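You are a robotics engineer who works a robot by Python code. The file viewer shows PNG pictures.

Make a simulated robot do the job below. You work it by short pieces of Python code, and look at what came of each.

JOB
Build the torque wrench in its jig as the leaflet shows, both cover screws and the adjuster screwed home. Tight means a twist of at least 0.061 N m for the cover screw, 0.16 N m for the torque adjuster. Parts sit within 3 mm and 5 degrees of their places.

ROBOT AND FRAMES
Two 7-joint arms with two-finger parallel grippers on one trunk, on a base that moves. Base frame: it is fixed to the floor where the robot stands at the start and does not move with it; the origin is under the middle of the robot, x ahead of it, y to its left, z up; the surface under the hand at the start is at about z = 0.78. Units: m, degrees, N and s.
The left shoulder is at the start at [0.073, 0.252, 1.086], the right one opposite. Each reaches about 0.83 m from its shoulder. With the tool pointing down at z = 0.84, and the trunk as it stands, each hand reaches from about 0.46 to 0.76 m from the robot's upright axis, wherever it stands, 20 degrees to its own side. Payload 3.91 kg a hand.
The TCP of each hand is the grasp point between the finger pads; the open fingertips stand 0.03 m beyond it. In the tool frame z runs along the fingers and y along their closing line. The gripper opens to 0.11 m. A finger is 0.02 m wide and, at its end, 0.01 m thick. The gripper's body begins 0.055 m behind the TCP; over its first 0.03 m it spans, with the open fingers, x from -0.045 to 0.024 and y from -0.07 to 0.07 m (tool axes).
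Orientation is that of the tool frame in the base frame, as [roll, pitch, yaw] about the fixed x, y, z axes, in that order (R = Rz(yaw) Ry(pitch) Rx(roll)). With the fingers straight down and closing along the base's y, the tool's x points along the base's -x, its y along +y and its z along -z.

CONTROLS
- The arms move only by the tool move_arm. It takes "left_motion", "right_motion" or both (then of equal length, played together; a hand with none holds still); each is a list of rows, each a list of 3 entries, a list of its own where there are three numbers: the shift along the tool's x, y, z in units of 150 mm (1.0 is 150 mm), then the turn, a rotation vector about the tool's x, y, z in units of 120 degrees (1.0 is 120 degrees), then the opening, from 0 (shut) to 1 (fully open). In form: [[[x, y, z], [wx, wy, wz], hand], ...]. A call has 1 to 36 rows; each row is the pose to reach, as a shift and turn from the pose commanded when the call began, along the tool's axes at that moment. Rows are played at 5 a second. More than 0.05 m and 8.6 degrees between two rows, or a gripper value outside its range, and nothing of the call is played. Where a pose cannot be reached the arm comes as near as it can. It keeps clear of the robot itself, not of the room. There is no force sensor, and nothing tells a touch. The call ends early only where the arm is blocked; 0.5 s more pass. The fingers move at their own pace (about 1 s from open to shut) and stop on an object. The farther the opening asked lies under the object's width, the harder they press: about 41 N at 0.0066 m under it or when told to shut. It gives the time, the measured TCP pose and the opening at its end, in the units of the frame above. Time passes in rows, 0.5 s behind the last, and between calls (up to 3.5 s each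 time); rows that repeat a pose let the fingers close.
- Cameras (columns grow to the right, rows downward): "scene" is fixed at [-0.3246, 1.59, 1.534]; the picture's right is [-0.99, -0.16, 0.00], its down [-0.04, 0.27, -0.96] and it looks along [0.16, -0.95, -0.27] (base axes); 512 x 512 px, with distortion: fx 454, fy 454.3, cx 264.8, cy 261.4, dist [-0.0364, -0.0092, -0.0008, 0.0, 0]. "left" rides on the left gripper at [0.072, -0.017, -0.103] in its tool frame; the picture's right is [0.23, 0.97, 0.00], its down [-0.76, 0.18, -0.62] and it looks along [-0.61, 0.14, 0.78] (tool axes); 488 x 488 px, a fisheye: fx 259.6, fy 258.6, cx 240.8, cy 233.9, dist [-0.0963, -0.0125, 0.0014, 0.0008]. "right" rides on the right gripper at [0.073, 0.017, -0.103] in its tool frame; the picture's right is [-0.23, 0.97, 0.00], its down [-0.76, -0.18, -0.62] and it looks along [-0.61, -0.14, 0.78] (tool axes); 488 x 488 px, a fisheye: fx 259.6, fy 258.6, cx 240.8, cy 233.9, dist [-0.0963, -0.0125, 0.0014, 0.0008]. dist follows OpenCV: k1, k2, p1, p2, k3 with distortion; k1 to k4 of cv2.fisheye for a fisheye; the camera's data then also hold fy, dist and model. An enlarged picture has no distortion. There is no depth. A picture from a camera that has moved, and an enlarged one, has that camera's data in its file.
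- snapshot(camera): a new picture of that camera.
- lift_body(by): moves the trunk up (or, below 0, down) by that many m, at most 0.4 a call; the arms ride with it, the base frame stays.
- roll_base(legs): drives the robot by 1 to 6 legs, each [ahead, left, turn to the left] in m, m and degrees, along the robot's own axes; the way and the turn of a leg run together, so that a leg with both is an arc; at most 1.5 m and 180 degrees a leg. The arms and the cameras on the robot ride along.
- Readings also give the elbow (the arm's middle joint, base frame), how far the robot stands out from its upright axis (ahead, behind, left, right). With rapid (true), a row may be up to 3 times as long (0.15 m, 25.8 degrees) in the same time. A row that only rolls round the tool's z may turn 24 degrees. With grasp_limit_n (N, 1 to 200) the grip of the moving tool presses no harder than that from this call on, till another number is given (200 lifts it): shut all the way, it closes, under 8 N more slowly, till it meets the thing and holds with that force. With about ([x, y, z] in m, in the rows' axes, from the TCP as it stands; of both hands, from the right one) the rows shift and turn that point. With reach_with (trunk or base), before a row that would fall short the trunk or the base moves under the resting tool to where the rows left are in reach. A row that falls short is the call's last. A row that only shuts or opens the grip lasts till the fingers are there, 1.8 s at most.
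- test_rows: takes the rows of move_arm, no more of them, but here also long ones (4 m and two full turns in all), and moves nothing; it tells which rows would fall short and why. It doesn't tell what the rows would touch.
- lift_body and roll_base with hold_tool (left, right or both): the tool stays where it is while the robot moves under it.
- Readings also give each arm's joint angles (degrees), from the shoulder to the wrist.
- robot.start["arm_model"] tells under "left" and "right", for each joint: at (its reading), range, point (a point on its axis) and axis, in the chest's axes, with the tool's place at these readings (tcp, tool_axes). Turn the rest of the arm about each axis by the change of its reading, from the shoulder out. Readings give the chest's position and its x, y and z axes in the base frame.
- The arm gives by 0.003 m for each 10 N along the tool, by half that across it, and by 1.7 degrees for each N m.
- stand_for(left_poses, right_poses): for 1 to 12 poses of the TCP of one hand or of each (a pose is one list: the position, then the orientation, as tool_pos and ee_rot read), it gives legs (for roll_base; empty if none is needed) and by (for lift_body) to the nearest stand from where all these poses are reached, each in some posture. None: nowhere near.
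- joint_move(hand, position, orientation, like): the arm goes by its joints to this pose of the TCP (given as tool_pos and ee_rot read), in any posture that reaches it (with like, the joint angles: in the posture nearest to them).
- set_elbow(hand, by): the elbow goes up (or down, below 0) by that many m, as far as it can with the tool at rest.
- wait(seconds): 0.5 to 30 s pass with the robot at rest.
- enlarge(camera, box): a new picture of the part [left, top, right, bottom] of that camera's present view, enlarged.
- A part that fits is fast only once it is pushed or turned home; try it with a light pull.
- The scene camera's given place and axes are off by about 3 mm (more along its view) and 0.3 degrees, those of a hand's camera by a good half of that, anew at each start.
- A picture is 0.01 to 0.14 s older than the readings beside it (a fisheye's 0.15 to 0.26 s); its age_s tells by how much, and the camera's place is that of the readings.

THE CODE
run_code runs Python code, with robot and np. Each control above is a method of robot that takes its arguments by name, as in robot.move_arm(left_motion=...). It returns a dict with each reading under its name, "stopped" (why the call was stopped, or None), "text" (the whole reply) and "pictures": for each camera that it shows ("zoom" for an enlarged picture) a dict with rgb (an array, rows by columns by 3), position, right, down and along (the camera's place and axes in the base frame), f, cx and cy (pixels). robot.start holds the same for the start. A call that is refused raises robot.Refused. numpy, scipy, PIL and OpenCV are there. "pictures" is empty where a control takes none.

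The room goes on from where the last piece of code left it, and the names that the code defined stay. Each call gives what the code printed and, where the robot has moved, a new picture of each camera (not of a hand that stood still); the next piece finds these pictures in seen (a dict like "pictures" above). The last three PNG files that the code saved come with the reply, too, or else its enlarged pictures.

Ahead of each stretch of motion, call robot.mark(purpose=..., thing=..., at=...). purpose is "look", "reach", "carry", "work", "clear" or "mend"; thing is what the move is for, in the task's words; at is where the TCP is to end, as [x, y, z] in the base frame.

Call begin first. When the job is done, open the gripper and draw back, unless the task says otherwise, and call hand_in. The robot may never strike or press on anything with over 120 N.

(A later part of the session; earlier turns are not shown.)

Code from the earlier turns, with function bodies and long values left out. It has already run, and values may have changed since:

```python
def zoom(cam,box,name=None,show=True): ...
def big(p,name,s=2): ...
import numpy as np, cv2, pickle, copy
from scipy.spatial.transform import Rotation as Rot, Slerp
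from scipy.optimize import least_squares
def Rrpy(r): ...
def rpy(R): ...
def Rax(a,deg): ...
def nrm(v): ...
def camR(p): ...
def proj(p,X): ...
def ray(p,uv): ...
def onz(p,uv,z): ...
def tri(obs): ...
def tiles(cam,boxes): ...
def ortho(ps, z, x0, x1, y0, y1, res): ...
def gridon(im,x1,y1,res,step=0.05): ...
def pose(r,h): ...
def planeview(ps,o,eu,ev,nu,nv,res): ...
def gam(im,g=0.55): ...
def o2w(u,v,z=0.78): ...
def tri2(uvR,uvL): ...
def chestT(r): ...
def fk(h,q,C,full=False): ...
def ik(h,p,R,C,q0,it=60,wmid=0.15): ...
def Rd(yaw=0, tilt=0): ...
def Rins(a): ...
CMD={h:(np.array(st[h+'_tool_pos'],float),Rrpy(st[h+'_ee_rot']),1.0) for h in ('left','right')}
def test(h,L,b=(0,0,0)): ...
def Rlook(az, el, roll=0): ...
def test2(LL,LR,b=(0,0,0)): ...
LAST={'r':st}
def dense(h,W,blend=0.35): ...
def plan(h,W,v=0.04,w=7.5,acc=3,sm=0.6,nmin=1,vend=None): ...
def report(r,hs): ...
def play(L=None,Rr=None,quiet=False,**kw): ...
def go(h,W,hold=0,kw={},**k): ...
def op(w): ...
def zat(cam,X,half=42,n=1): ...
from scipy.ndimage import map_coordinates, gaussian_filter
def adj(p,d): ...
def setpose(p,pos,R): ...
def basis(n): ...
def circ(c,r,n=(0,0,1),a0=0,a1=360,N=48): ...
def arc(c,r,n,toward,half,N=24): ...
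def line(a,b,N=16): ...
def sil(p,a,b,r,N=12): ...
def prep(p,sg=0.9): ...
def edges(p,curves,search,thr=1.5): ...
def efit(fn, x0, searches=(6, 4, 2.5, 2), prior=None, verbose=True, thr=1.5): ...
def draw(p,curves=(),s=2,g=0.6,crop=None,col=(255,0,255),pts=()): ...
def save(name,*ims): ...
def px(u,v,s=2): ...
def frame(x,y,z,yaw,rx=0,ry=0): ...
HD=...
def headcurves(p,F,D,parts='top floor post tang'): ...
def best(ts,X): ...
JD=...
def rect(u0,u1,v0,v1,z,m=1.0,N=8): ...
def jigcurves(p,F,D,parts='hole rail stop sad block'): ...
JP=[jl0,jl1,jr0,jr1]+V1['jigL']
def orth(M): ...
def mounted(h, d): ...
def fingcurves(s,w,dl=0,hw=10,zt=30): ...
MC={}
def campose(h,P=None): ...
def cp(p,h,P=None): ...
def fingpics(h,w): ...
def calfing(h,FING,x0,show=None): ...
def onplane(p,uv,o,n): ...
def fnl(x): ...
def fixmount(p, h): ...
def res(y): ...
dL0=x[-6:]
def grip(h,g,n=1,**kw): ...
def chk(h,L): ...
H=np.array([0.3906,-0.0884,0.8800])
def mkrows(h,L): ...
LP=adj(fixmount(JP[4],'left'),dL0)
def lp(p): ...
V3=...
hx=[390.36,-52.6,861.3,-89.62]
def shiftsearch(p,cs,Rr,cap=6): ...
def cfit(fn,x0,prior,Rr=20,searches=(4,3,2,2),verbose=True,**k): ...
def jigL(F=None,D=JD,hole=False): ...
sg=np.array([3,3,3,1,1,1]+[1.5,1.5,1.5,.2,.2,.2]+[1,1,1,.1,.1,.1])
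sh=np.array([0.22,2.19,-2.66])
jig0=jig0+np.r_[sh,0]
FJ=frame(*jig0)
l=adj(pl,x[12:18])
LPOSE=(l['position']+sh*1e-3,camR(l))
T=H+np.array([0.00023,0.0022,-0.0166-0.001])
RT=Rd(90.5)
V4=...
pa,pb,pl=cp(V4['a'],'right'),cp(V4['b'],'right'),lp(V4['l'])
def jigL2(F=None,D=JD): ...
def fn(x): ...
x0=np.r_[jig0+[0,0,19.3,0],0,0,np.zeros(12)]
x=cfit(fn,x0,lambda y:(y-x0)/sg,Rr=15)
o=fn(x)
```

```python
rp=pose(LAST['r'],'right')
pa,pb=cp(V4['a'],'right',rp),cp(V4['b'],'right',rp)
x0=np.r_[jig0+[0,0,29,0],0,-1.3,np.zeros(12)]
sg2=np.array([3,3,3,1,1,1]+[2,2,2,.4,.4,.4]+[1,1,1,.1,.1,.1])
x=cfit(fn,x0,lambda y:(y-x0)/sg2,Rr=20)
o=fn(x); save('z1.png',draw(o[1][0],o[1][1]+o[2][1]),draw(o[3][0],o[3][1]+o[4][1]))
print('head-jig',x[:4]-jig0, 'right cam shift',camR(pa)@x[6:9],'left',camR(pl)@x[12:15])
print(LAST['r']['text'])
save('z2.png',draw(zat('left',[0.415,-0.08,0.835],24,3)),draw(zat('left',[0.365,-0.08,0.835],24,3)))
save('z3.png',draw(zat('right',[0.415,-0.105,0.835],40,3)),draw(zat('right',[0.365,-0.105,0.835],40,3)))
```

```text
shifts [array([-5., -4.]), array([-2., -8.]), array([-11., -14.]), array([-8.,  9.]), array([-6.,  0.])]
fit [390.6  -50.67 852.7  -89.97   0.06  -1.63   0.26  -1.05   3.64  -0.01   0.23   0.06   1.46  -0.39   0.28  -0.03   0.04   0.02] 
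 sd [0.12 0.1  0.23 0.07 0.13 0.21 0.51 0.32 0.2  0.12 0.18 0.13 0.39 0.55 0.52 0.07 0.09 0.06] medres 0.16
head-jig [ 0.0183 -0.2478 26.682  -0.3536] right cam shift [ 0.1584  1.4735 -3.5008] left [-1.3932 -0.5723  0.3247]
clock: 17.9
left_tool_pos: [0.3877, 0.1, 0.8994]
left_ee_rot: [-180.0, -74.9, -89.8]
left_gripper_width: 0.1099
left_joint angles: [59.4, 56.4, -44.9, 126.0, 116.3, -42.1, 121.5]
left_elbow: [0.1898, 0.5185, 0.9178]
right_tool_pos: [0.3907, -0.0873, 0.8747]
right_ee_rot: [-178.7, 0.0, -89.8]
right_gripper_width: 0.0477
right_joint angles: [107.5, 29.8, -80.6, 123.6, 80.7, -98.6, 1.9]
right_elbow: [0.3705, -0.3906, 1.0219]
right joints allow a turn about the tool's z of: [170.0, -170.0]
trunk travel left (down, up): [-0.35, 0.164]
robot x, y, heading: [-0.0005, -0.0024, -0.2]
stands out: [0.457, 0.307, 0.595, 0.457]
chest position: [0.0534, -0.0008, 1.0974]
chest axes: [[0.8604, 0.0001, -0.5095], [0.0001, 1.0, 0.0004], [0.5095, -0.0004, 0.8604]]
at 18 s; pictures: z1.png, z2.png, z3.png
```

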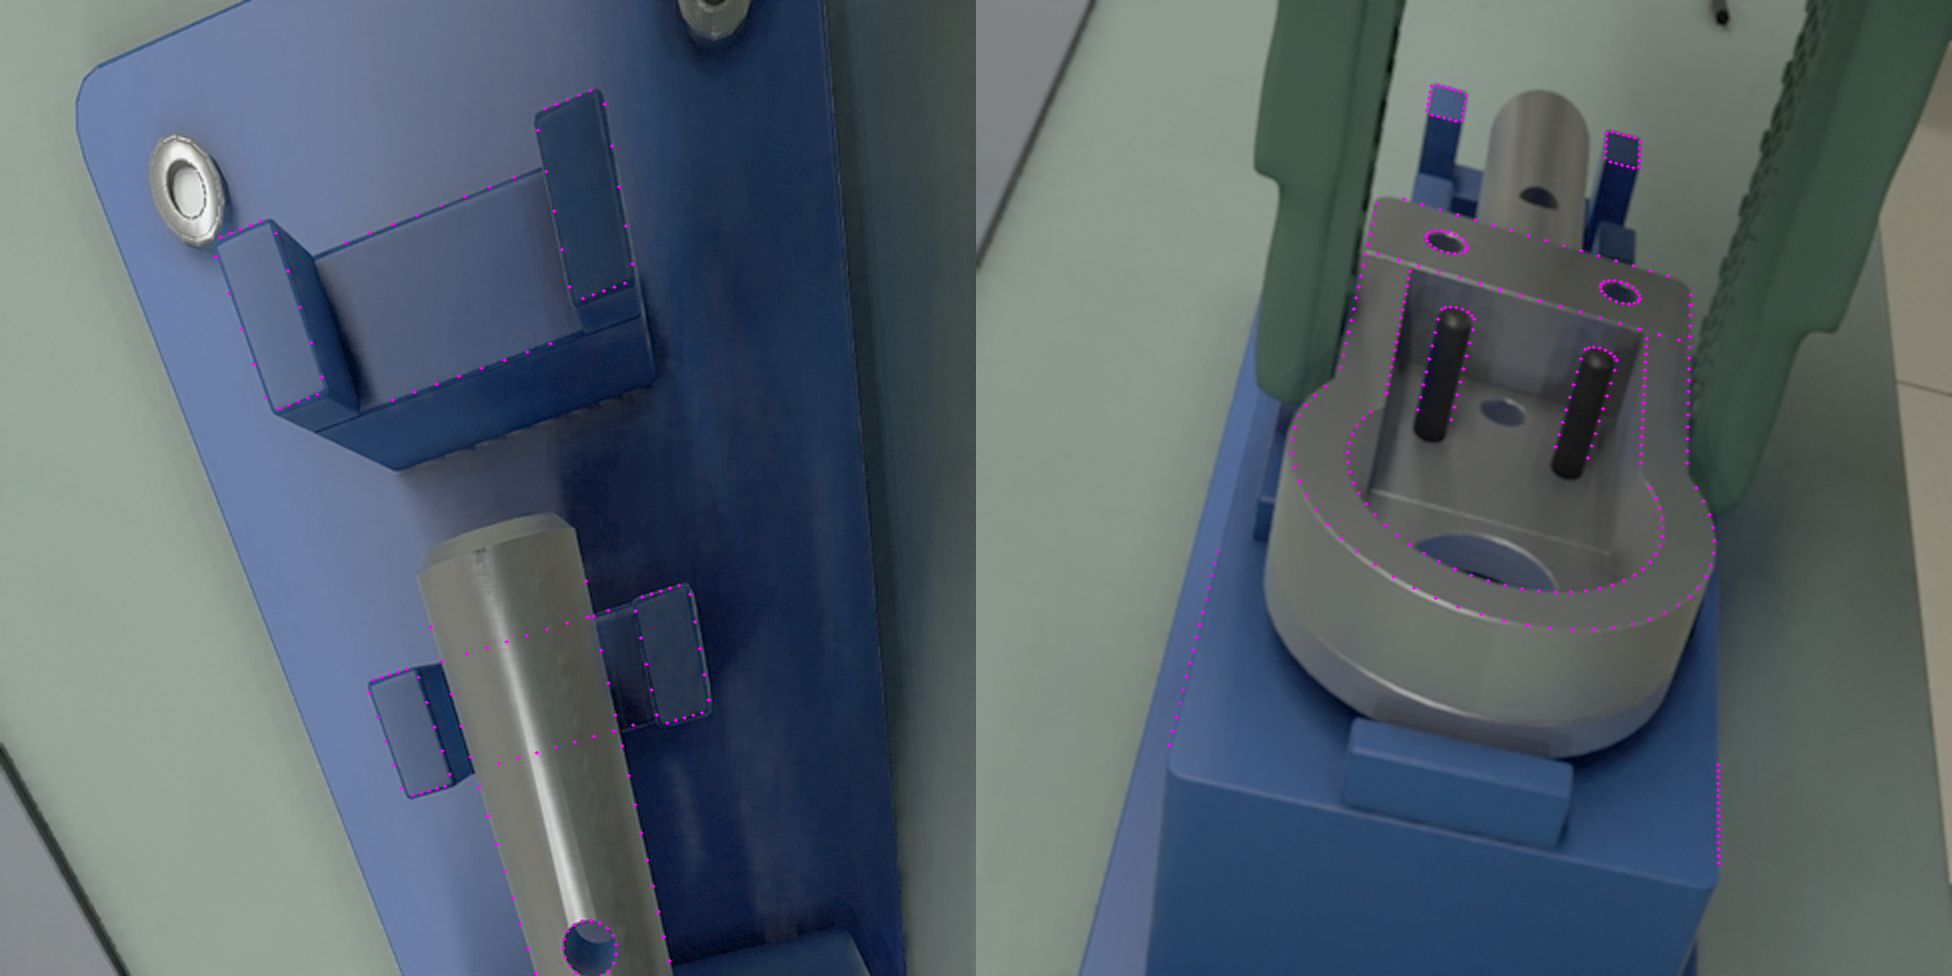

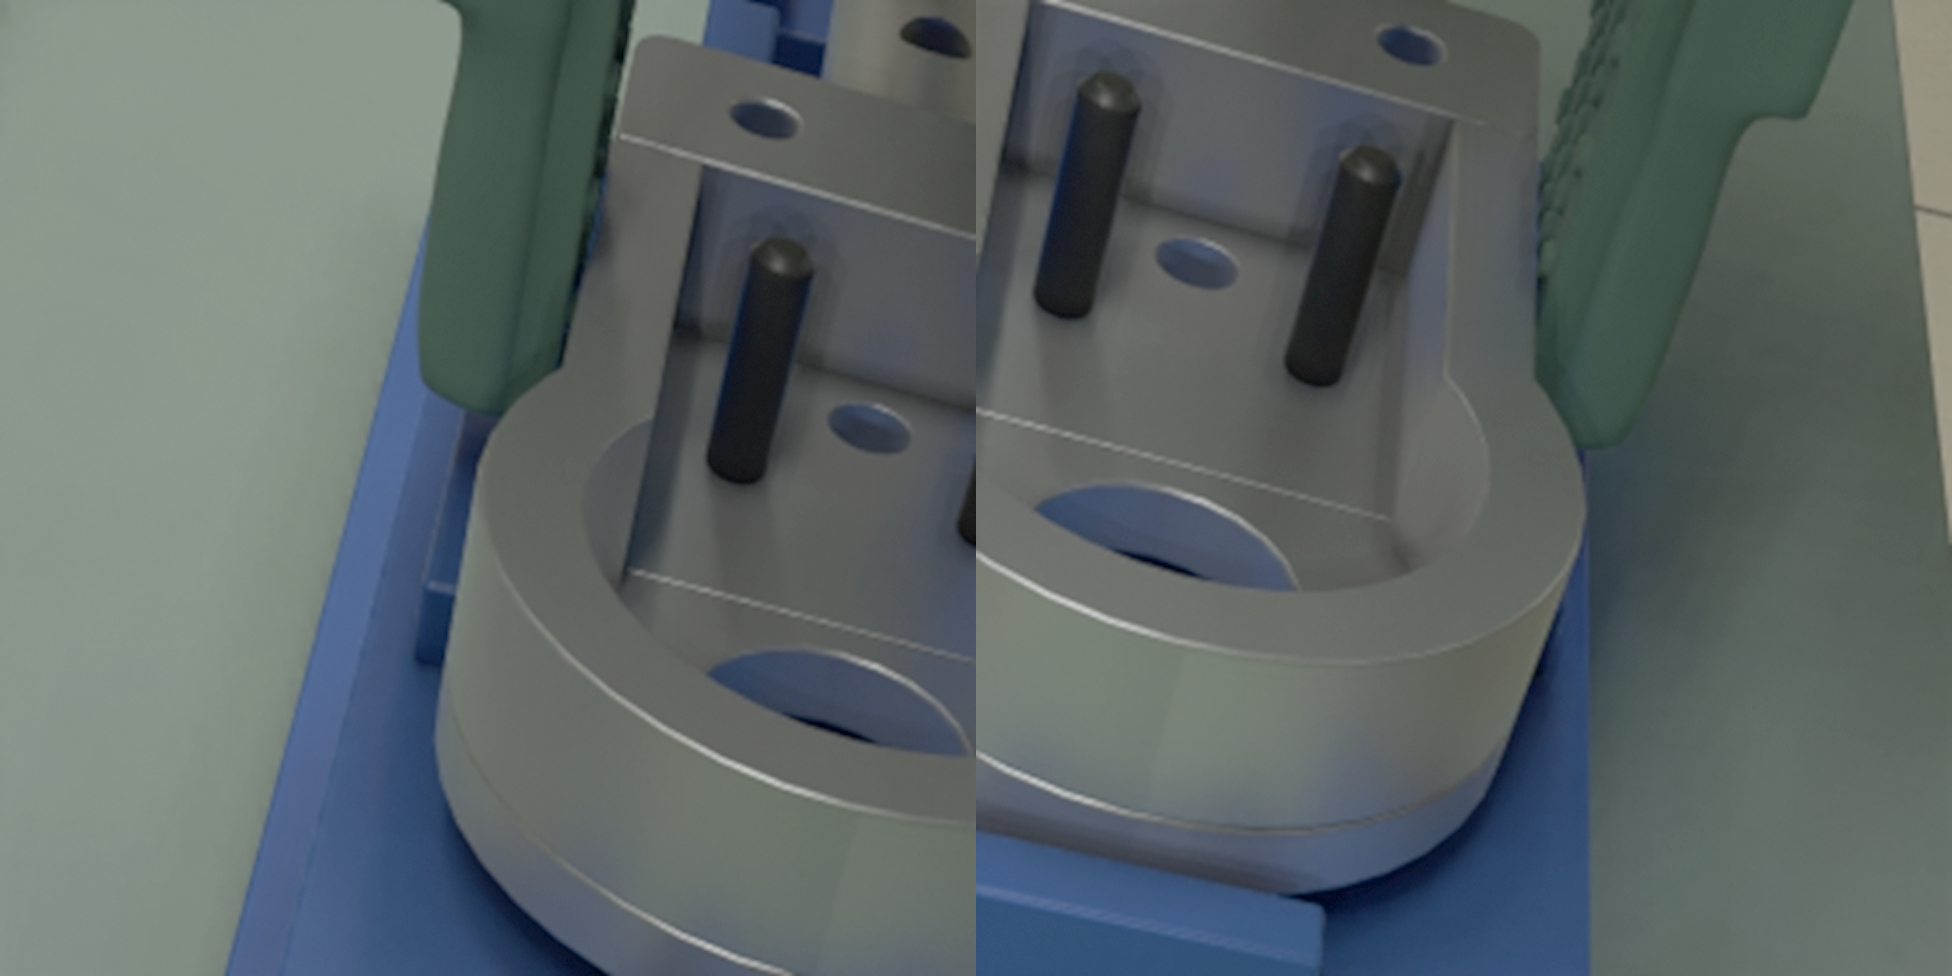

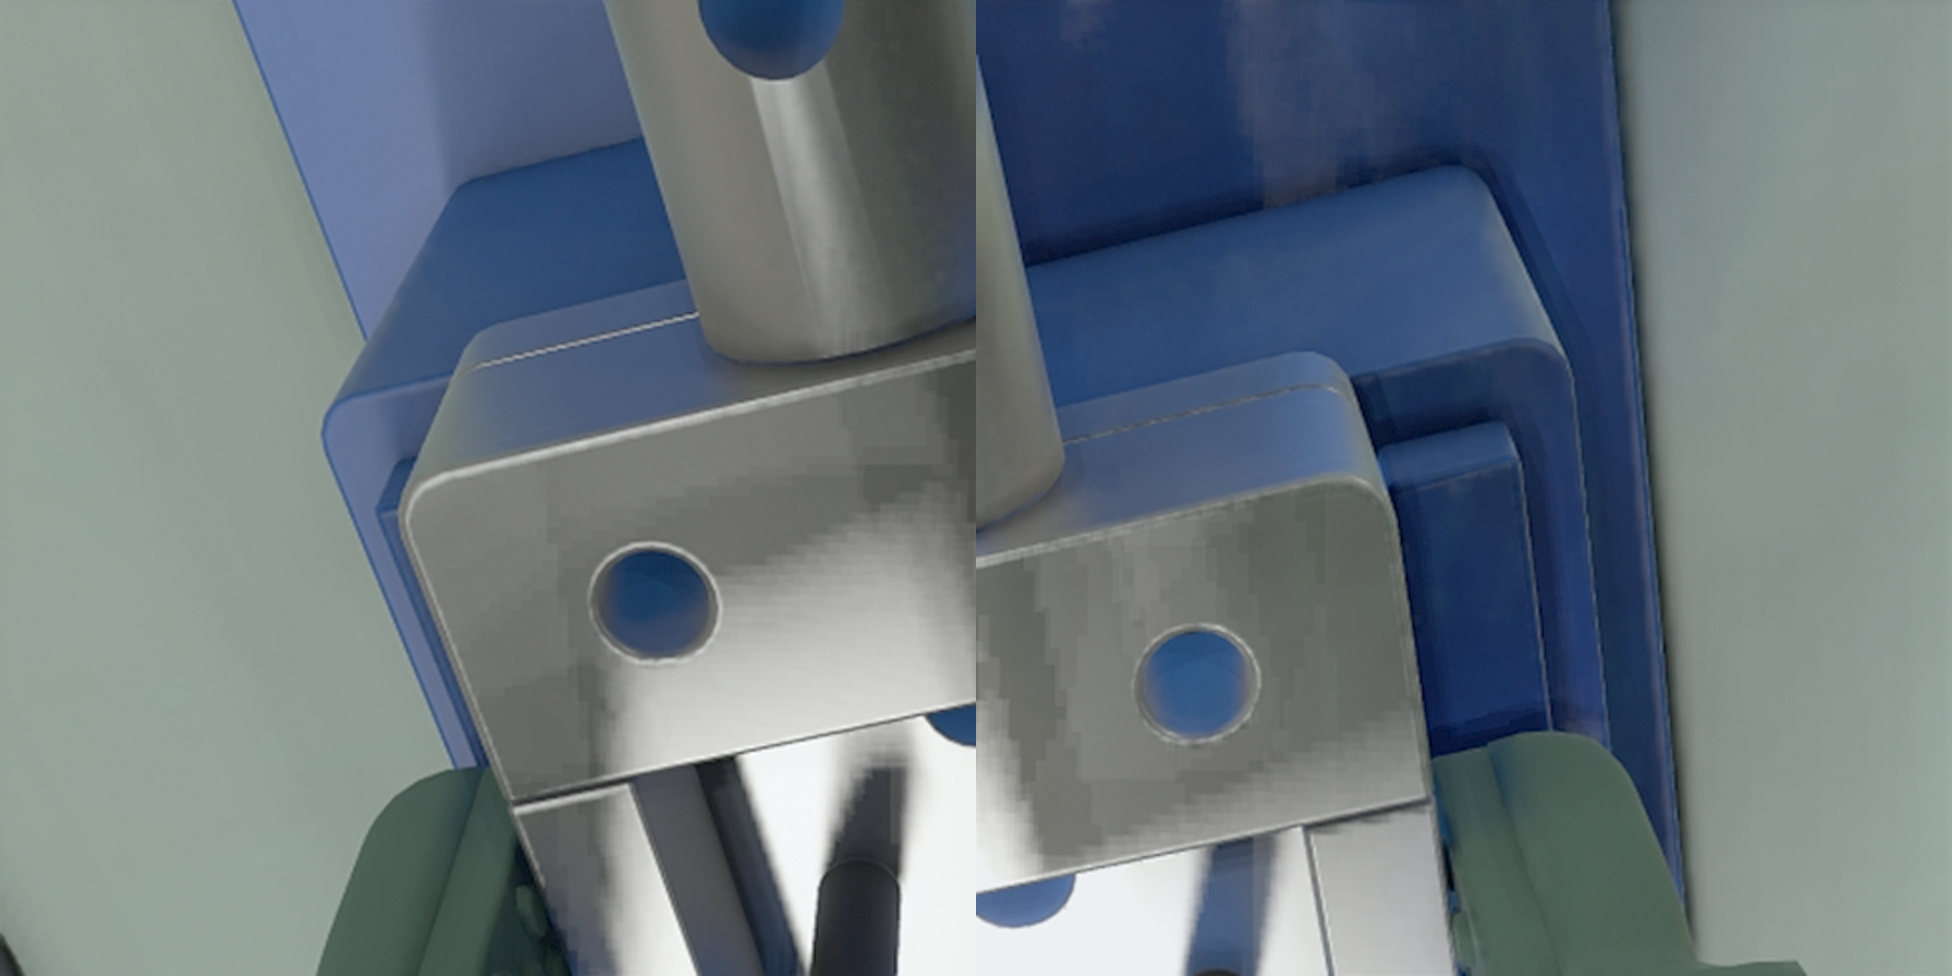

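```python
def meas_head(z,tilt=0):
    V={'a':zat('right',[0.39,-0.075,0.845],70,2),'b':zat('right',[0.39,-0.16,0.835],55,2),'l':zat('left',[0.39,-0.07,0.835],50,3)}
    for k in 'abl': prep(V[k])
    pa,pb,pl=cp(V['a'],'right'),cp(V['b'],'right'),lp(V['l'])
    def fn(x):
        F=frame(*x[:6]); a,b,l=adj(pa,x[6:12]),adj(pb,x[6:12]),adj(pl,x[12:18])
        return [(a,headcurves(a,F,HD,'top floor post')),(b,headcurves(b,F,HD,'tang')),(b,jigcurves(b,FJ,JD,'sad floor')),(l,headcurves(l,F,HD,'top post')),(l,jigL2())]
    x0=np.r_[jig0+[0,0,z,0],0,tilt,np.zeros(12)]
    x=cfit(fn,x0,lambda y:(y-x0)/sg,Rr=15)
    o=fn(x); save('z1.png',draw(o[1][0],o[1][1]+o[2][1]),draw(o[3][0],o[3][1]+o[4][1]))
    print('head-jig',x[:4]-jig0,x[4:6],'right cam shift',camR(pa)@x[6:9],'left',camR(pl)@x[12:15]); return x,V
T1=np.array([T[0]-0.0004,T[1],0.8697])
robot.mark(purpose='mend',thing='wrench head',at=T1.tolist())
go('right',[(T1,Rd(90.6),0,0.004)])
x,V=meas_head(25.8)
```

```text
right t=18.9 [ 0.3911 -0.0868  0.8748] [-179.4, -0.1, -89.7] err mm [ 0.7 -0.6  5.1] deg [-0.1 -0.6 -0.3] w 0.0476 q [108  30 -80 123  81 -99   2]
shifts [array([ 1., -6.]), array([ 1., -5.]), array([ 2., -6.]), array([-3., -2.]), array([-3.,  0.])]
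fit [390.66 -50.35 852.72 -89.76   0.02  -1.27   0.26   1.46  -0.37  -0.03  -0.22  -0.06   0.71  -0.5    0.28  -0.03   0.06  -0.03] 
 sd [0.12 0.11 0.23 0.06 0.12 0.19 0.4  0.3  0.19 0.1  0.14 0.11 0.39 0.53 0.49 0.07 0.09 0.06] medres 0.18
head-jig [ 0.0809  0.0659 26.7021 -0.1423] [ 0.0186 -1.2659] right cam shift [-0.0627  0.9447  1.2014] left [-0.6435 -0.6102  0.2194]
at 19 s; pictures: scene, z1.png
```

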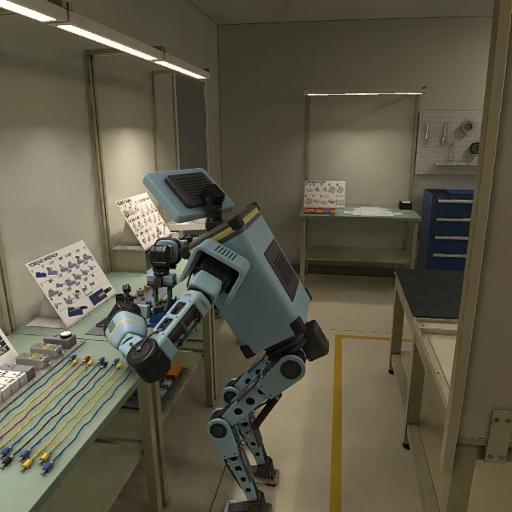

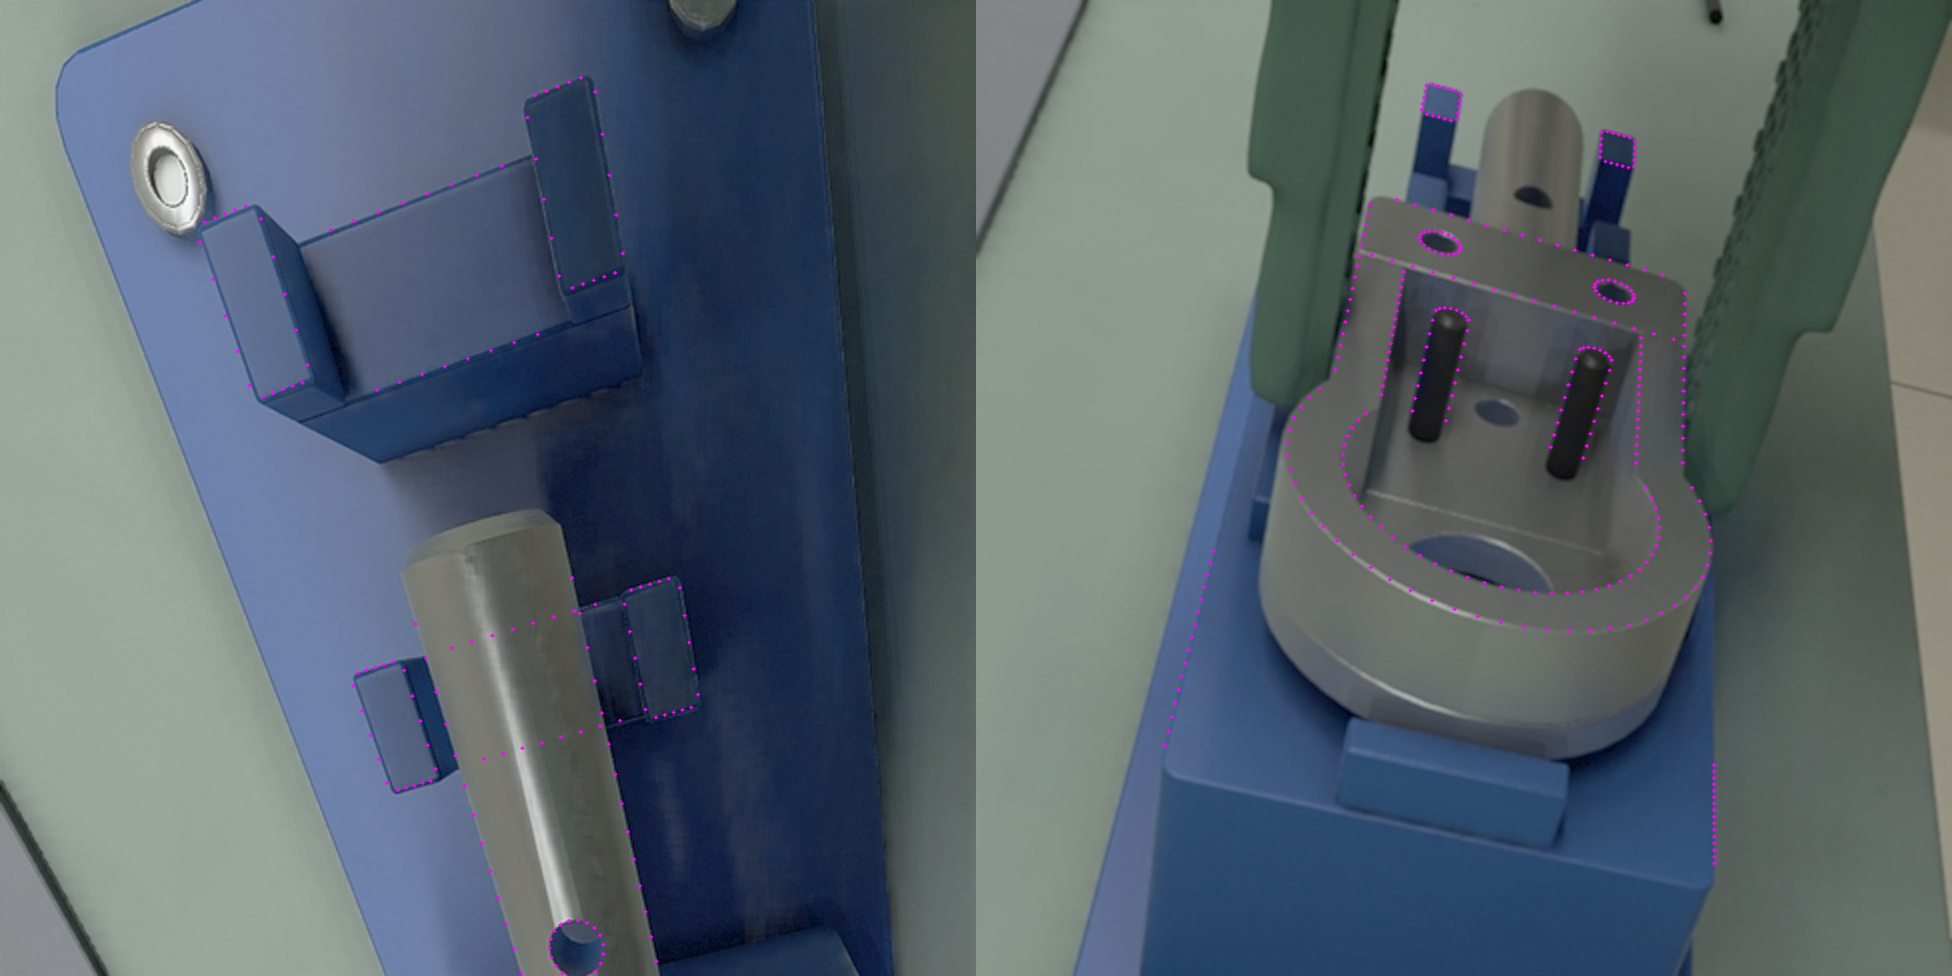

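```python
T1=np.array([T[0]-0.0007,T[1]-0.0001,0.8722])
robot.mark(purpose='mend',thing='wrench head',at=T1.tolist())
go('right',[(T1,Rd(90.6),0,0.004)])
x,V=meas_head(28,-0.5)
```

```text
right t=19.6 [ 0.3904 -0.0853  0.8739] [-179.6, -0.1, -89.5] err mm [0.3 1.  1.7] deg [-0.1 -0.4 -0.1] w 0.0476 q [108  30 -80 123  82 -99   2]
shifts [array([ 3., -6.]), array([ 2., -5.]), array([ 1., -9.]), array([-3.,  6.]), array([-1.,  0.])]
fit [390.64 -50.09 852.88 -89.64   0.05  -1.23  -0.27   0.31   1.61  -0.05  -0.09  -0.14   0.22  -0.39   0.1   -0.04   0.04  -0.02] 
 sd [0.12 0.11 0.22 0.07 0.12 0.18 0.38 0.29 0.19 0.1  0.13 0.1  0.38 0.53 0.49 0.07 0.08 0.06] medres 0.15
head-jig [ 0.0606  0.3288 26.8597 -0.026 ] [ 0.0469 -1.2337] right cam shift [ 0.5321  1.1569 -1.0608] left [-0.1551 -0.3903  0.1896]
at 20 s; pictures: scene, z1.png
```

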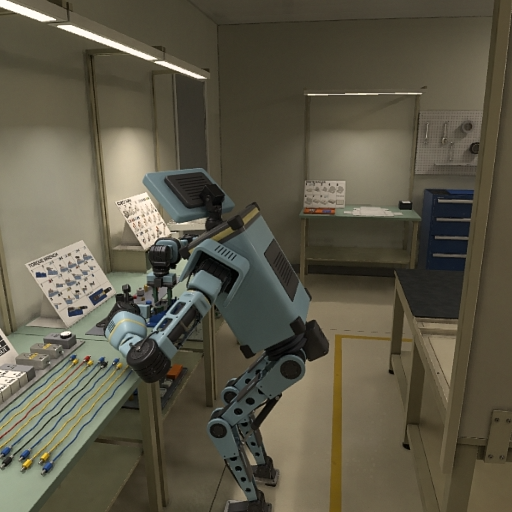

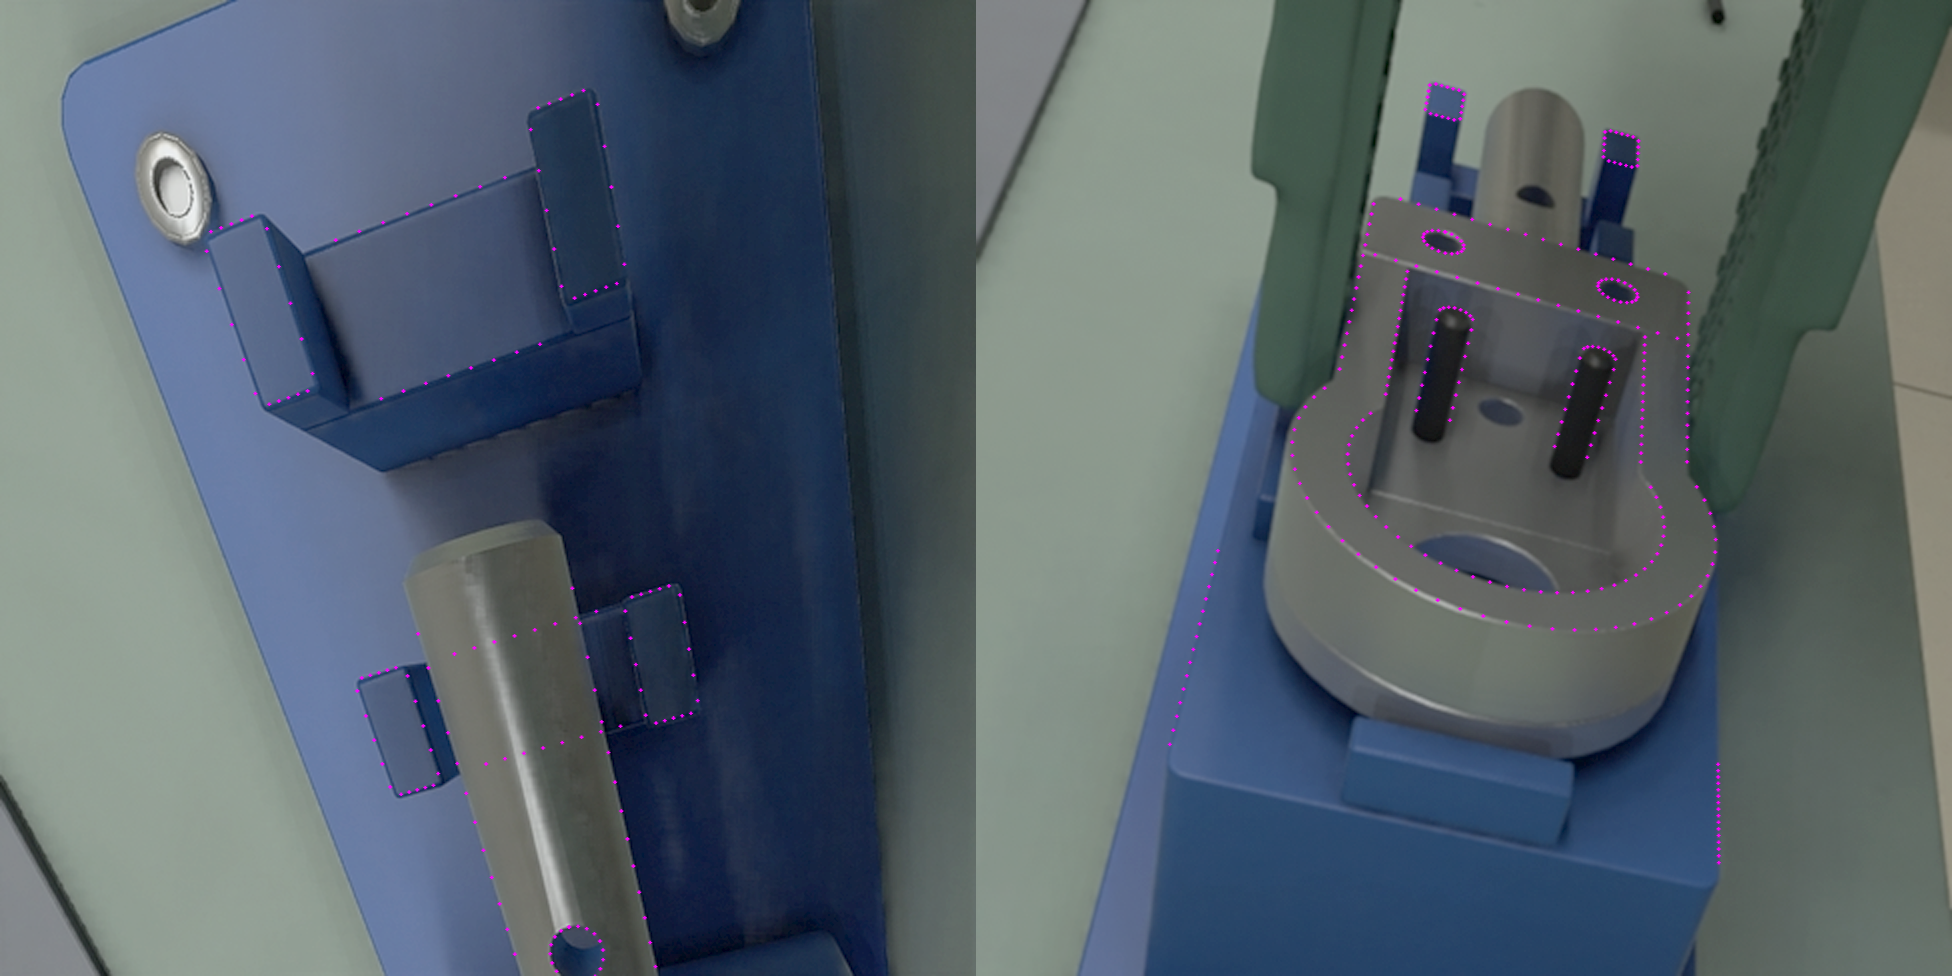

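```python
x,V=meas_head(26.9,-1.2)
def inhand(x,V):
    a=adj(cp(V['a'],'right'),x[6:12]); Rc=camR(a); mp,mR=mounted('right',MC['right']); Rt=Rc@mR.T; t=a['position']-Rt@mp
    F=frame(*x[:6]); o=F([0,0,0]); Rh=np.array([F(e*1000)-o for e in np.eye(3)]).T
    print('tcp',t*1000,'vs cmd',(t-CMD['right'][0])*1000,'rot',np.degrees(Rot.from_matrix(Rt@CMD['right'][1].T).as_rotvec()),'head in tool',Rt.T@(o-t)*1000,rpy(Rt.T@Rh))
inhand(x,V)
print(robot.snapshot(camera='right')['taken'])
```

```text
shifts [array([ 4., -1.]), array([ 2., -4.]), array([ 1., -9.]), array([-2.,  2.]), array([-1.,  0.])]
fit [390.62 -50.09 852.87 -89.64   0.05  -1.26  -0.23   0.3    1.61  -0.06  -0.1   -0.15   0.24  -0.37   0.1   -0.04   0.03  -0.02] 
 sd [0.12 0.11 0.22 0.07 0.12 0.18 0.38 0.29 0.19 0.1  0.13 0.11 0.37 0.53 0.49 0.07 0.08 0.06] medres 0.15
head-jig [ 0.0447  0.3258 26.8503 -0.0256] [ 0.0466 -1.2647] right cam shift [ 0.4974  1.1578 -1.0739] left [-0.1809 -0.3742  0.1849]
tcp [390.8847 -85.0964 871.2004] vs cmd [ 0.7547  1.2036 -0.9996] rot [ 0.0173 -0.1789  0.0506] head in tool [-34.9992  -0.0792  18.3426] [-178.914    -0.0225    0.2925]
at 20 s; pictures: z1.png
```

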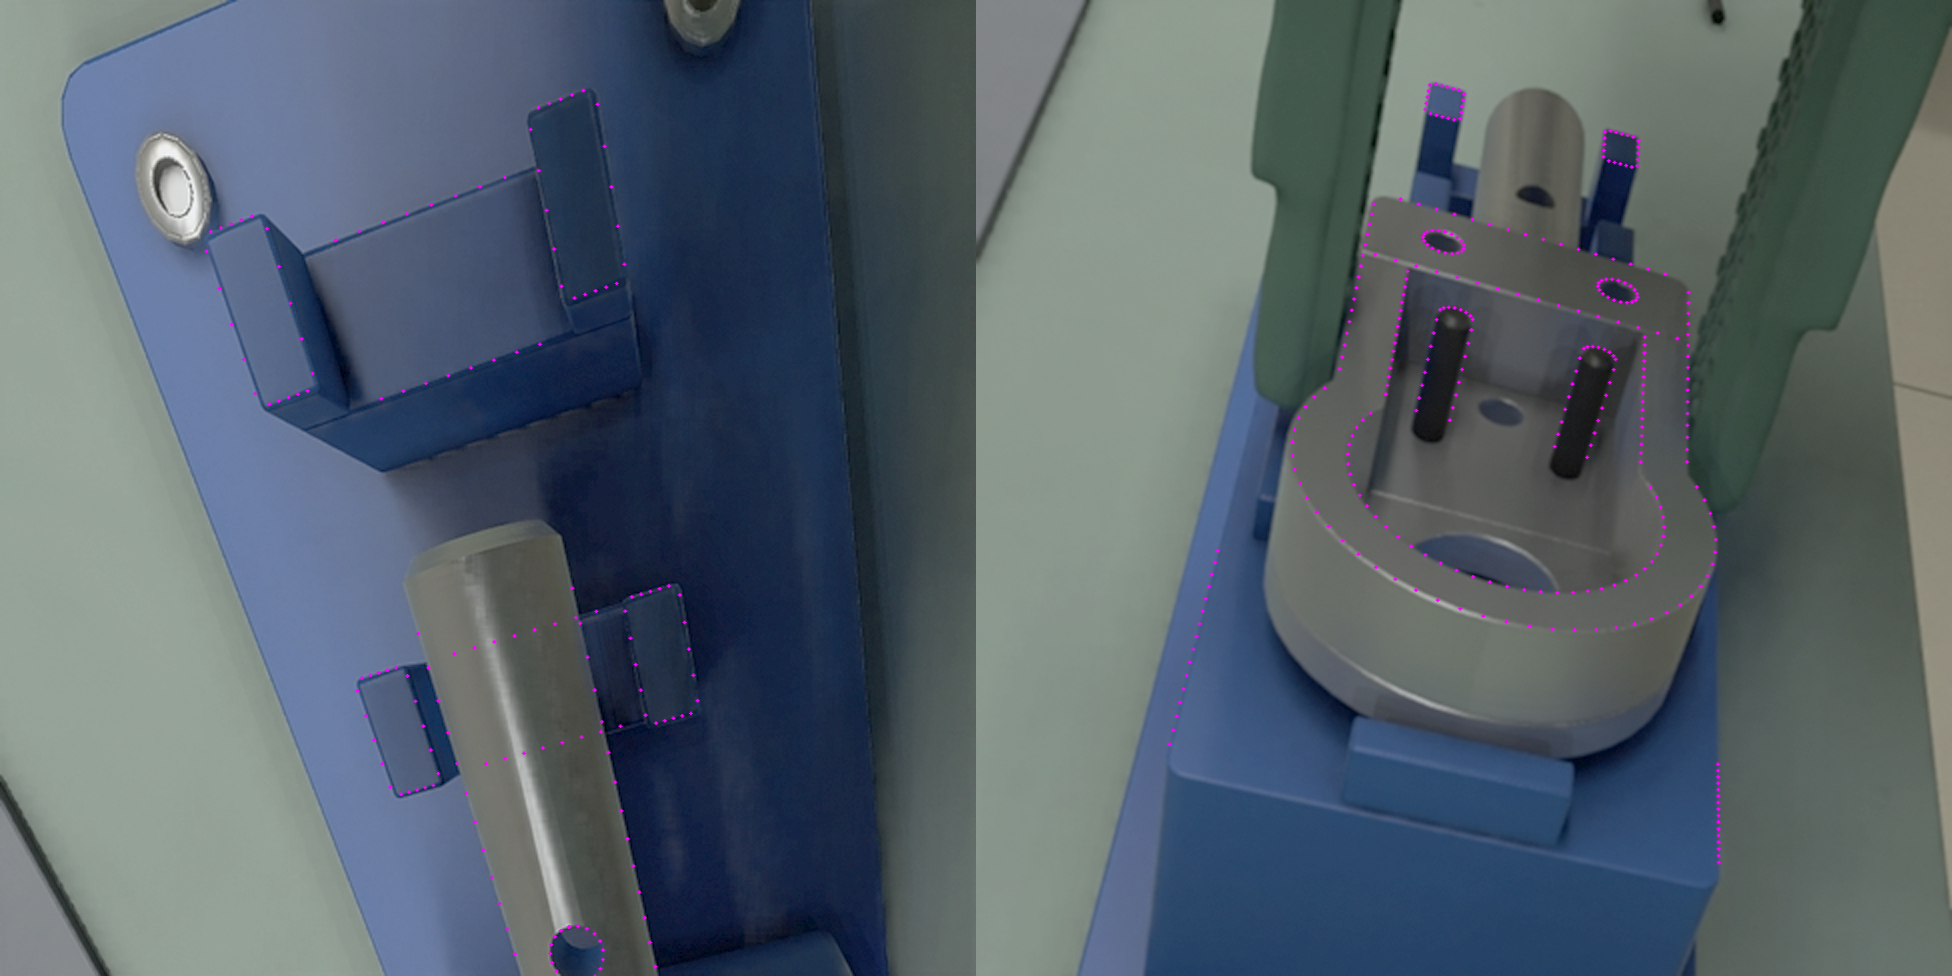

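```python
p=CMD['right'][0]; Rn=Rax([0,1,0],1.15)@Rd(90.6)
A=p+np.array([-0.0009,-0.0005,-0.0006]); B=A+np.array([0.00095,0,-0.0042])
robot.mark(purpose='mend',thing='wrench head',at=B.tolist())
go('right',[(A,Rd(90.6),0,0.001),(B,Rn,0,0.002)],sm=0.2)
x,V=meas_head(23.5,0); inhand(x,V)
```

```text
right t=20.9 [ 0.3903 -0.0863  0.8679] [179.1, 0.1, -89.3] err mm [0.1 0.5 0.5] deg [ 0.09 -0.25  0.1 ] w 0.0477 q [107  30 -81 122  82 -98   0]
shifts [array([ 4., -8.]), array([ 3., -9.]), array([ -2., -10.]), array([ 0., 10.]), array([0., 0.])]
fit [389.86 -50.55 847.22 -89.59  -0.09  -0.04   0.09   0.13   2.35   0.1   -0.09  -0.15  -0.07  -0.79   0.44  -0.06   0.02  -0.02] 
 sd [0.11 0.1  0.24 0.06 0.12 0.18 0.38 0.29 0.19 0.11 0.13 0.11 0.37 0.54 0.48 0.07 0.08 0.06] medres 0.15
head-jig [-0.7159 -0.1297 21.2028  0.0292] [-0.0938 -0.0395] right cam shift [ 0.2214  1.5449 -1.7607] left [ 0.1514 -0.8856  0.0893]
tcp [390.5733 -85.4722 865.51  ] vs cmd [ 0.3933  1.3278 -1.89  ] rot [-0.1287 -0.1382  0.061 ] head in tool [-34.9672  -0.0147  18.2205] [-178.9486   -0.0285    0.2477]
at 21 s; pictures: scene, right, z1.png
```

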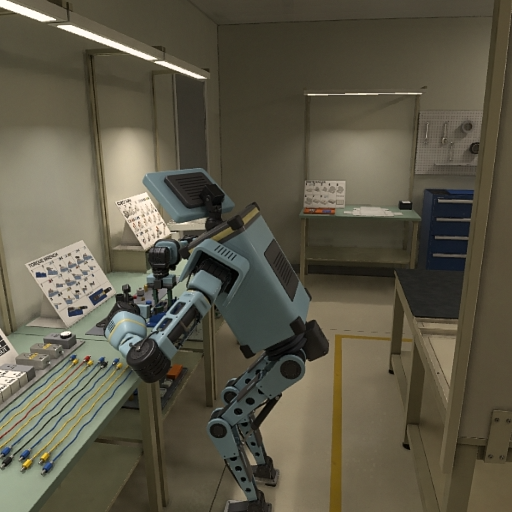

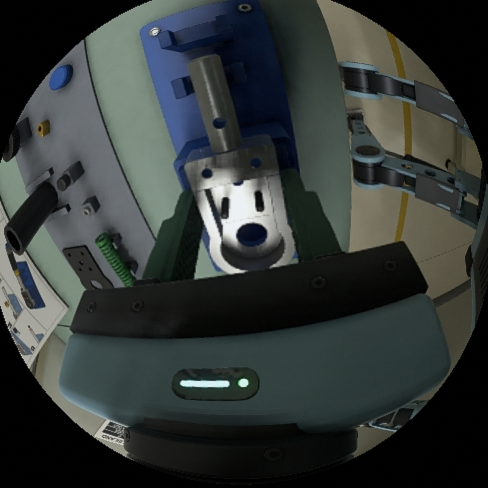

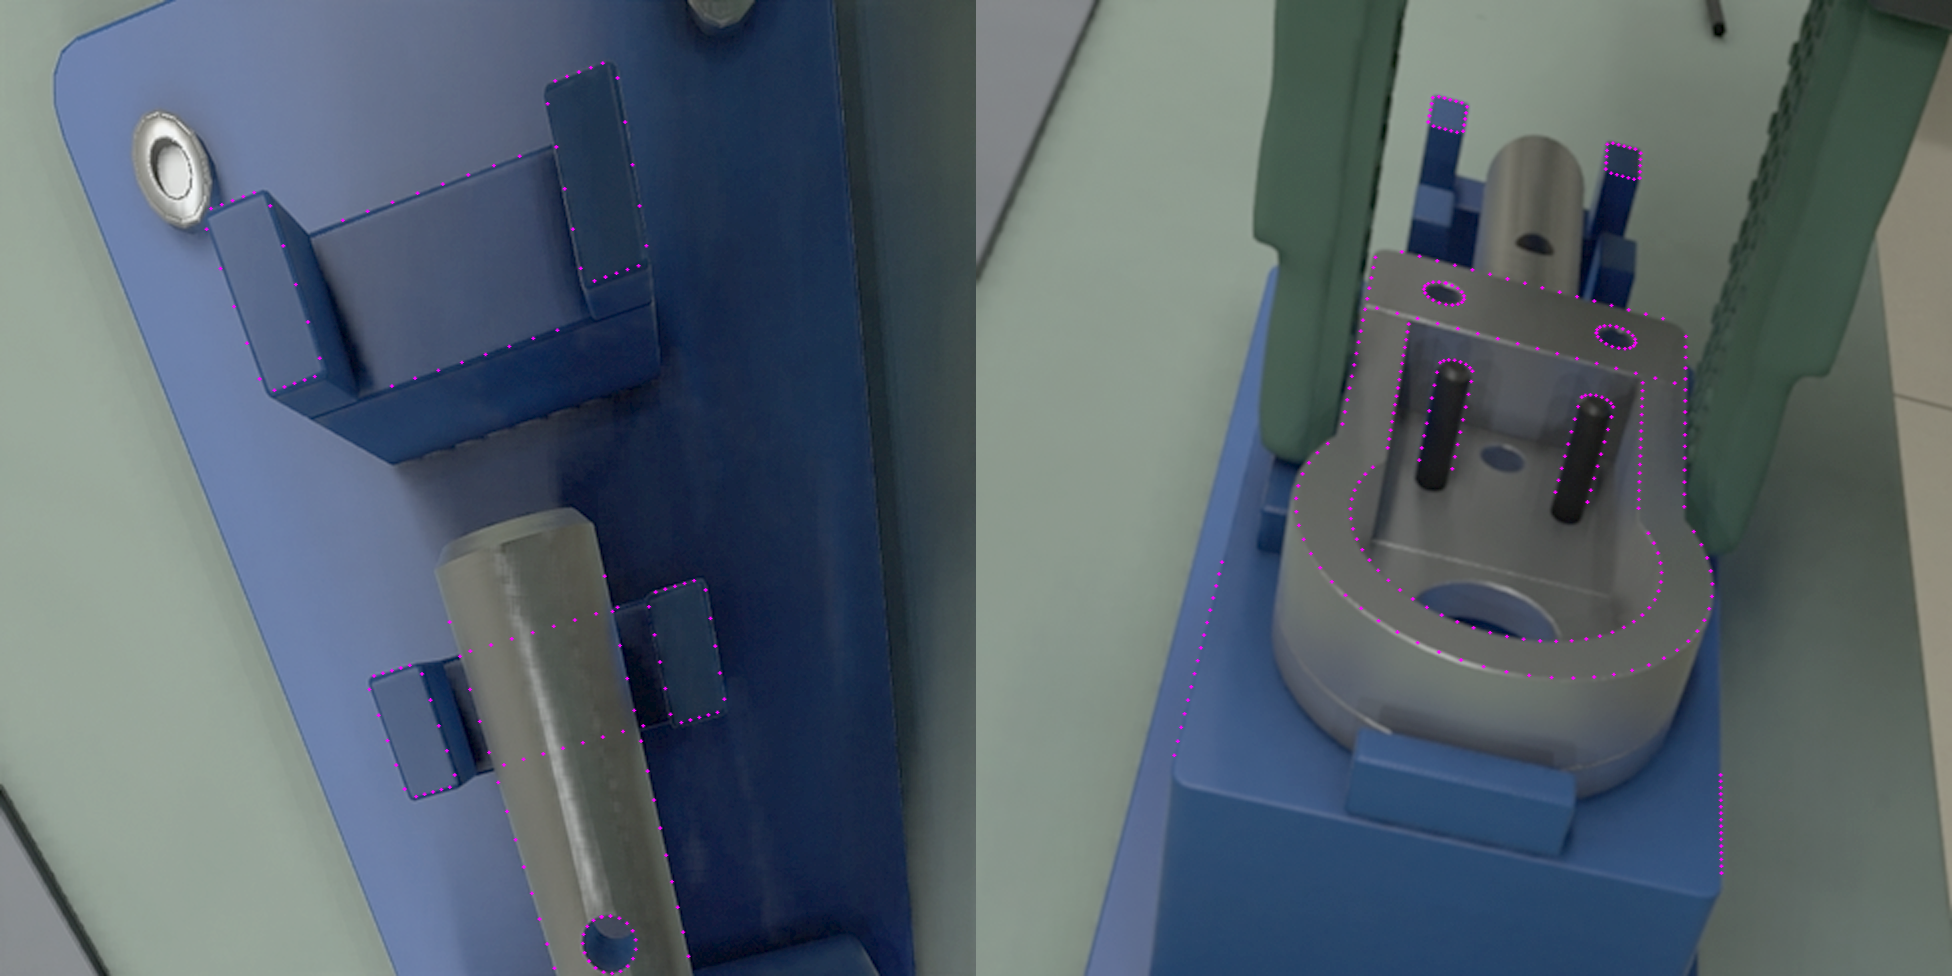

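```python
p=CMD['right'][0]; B=p+np.array([0.0006,0.0001,-0.0034])
robot.mark(purpose='carry',thing='wrench head',at=B.tolist())
go('right',[(B,Rn,0,0.002)])
x,V=meas_head(19.3,0); inhand(x,V); print(V['a']['age_s'])
r=robot.wait(seconds=0.5); report(r,['right'])
x,V=meas_head(19.3,0); inhand(x,V)
```

```text
right t=21.9 [ 0.3903 -0.0862  0.8678] [179.1, 0.0, -89.3] err mm [-0.5  0.5  3.8] deg [-0.01 -0.25  0.1 ] w 0.0477 q [107  30 -81 122  82 -98   0]
shifts [array([ 2., -5.]), array([ 1., -7.]), array([-1., -8.]), array([ 1., -1.]), array([-2.,  0.])]
fit [389.91 -50.59 846.46 -89.6    0.04   0.06   0.48   1.18   0.18  -0.03  -0.03  -0.1    0.27  -0.61   0.56  -0.03   0.03  -0.01] 
 sd [0.11 0.11 0.23 0.07 0.12 0.18 0.37 0.29 0.19 0.1  0.13 0.11 0.37 0.52 0.49 0.07 0.08 0.06] medres 0.13
head-jig [-0.665  -0.1726 20.4413  0.0122] [0.0391 0.0579] right cam shift [-0.2301  1.1133  0.595 ] left [-0.226  -0.8344 -0.0359]
tcp [390.6289 -85.5493 864.6326] vs cmd [-0.1511  1.1507  0.6326] rot [ 0.0115 -0.0899  0.065 ] head in tool [-34.9567  -0.0274  18.1904] [-178.9976   -0.0219    0.2691]
0.167
right t=22.4 [ 0.3903 -0.0862  0.8678] [179.1, 0.0, -89.3] err mm [-0.5  0.5  3.8] deg [-0.01 -0.25  0.1 ] w 0.0477 q [107  30 -81 122  82 -98   0]
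shifts [array([ 2., -5.]), array([ 1., -7.]), array([-2., -8.]), array([ 0., -2.]), array([-2.,  0.])]
fit [389.92 -50.55 846.49 -89.61   0.04   0.08   0.46   1.27   0.17  -0.02  -0.02  -0.09   0.51  -0.52   0.52  -0.03   0.03  -0.01] 
 sd [0.11 0.1  0.23 0.06 0.12 0.18 0.37 0.28 0.19 0.1  0.13 0.11 0.37 0.52 0.48 0.07 0.08 0.06] medres 0.12
head-jig [-0.6606 -0.1289 20.4728  0.0075] [0.0367 0.0789] right cam shift [-0.1962  1.1731  0.6612] left [-0.4782 -0.7639 -0.0039]
tcp [390.6376 -85.5097 864.681 ] vs cmd [-0.1424  1.1903  0.681 ] rot [ 0.0012 -0.0714  0.0588] head in tool [-34.964   -0.0254  18.2013] [-179.0001   -0.0298    0.2673]
at 22 s; pictures: scene, z1.png
```

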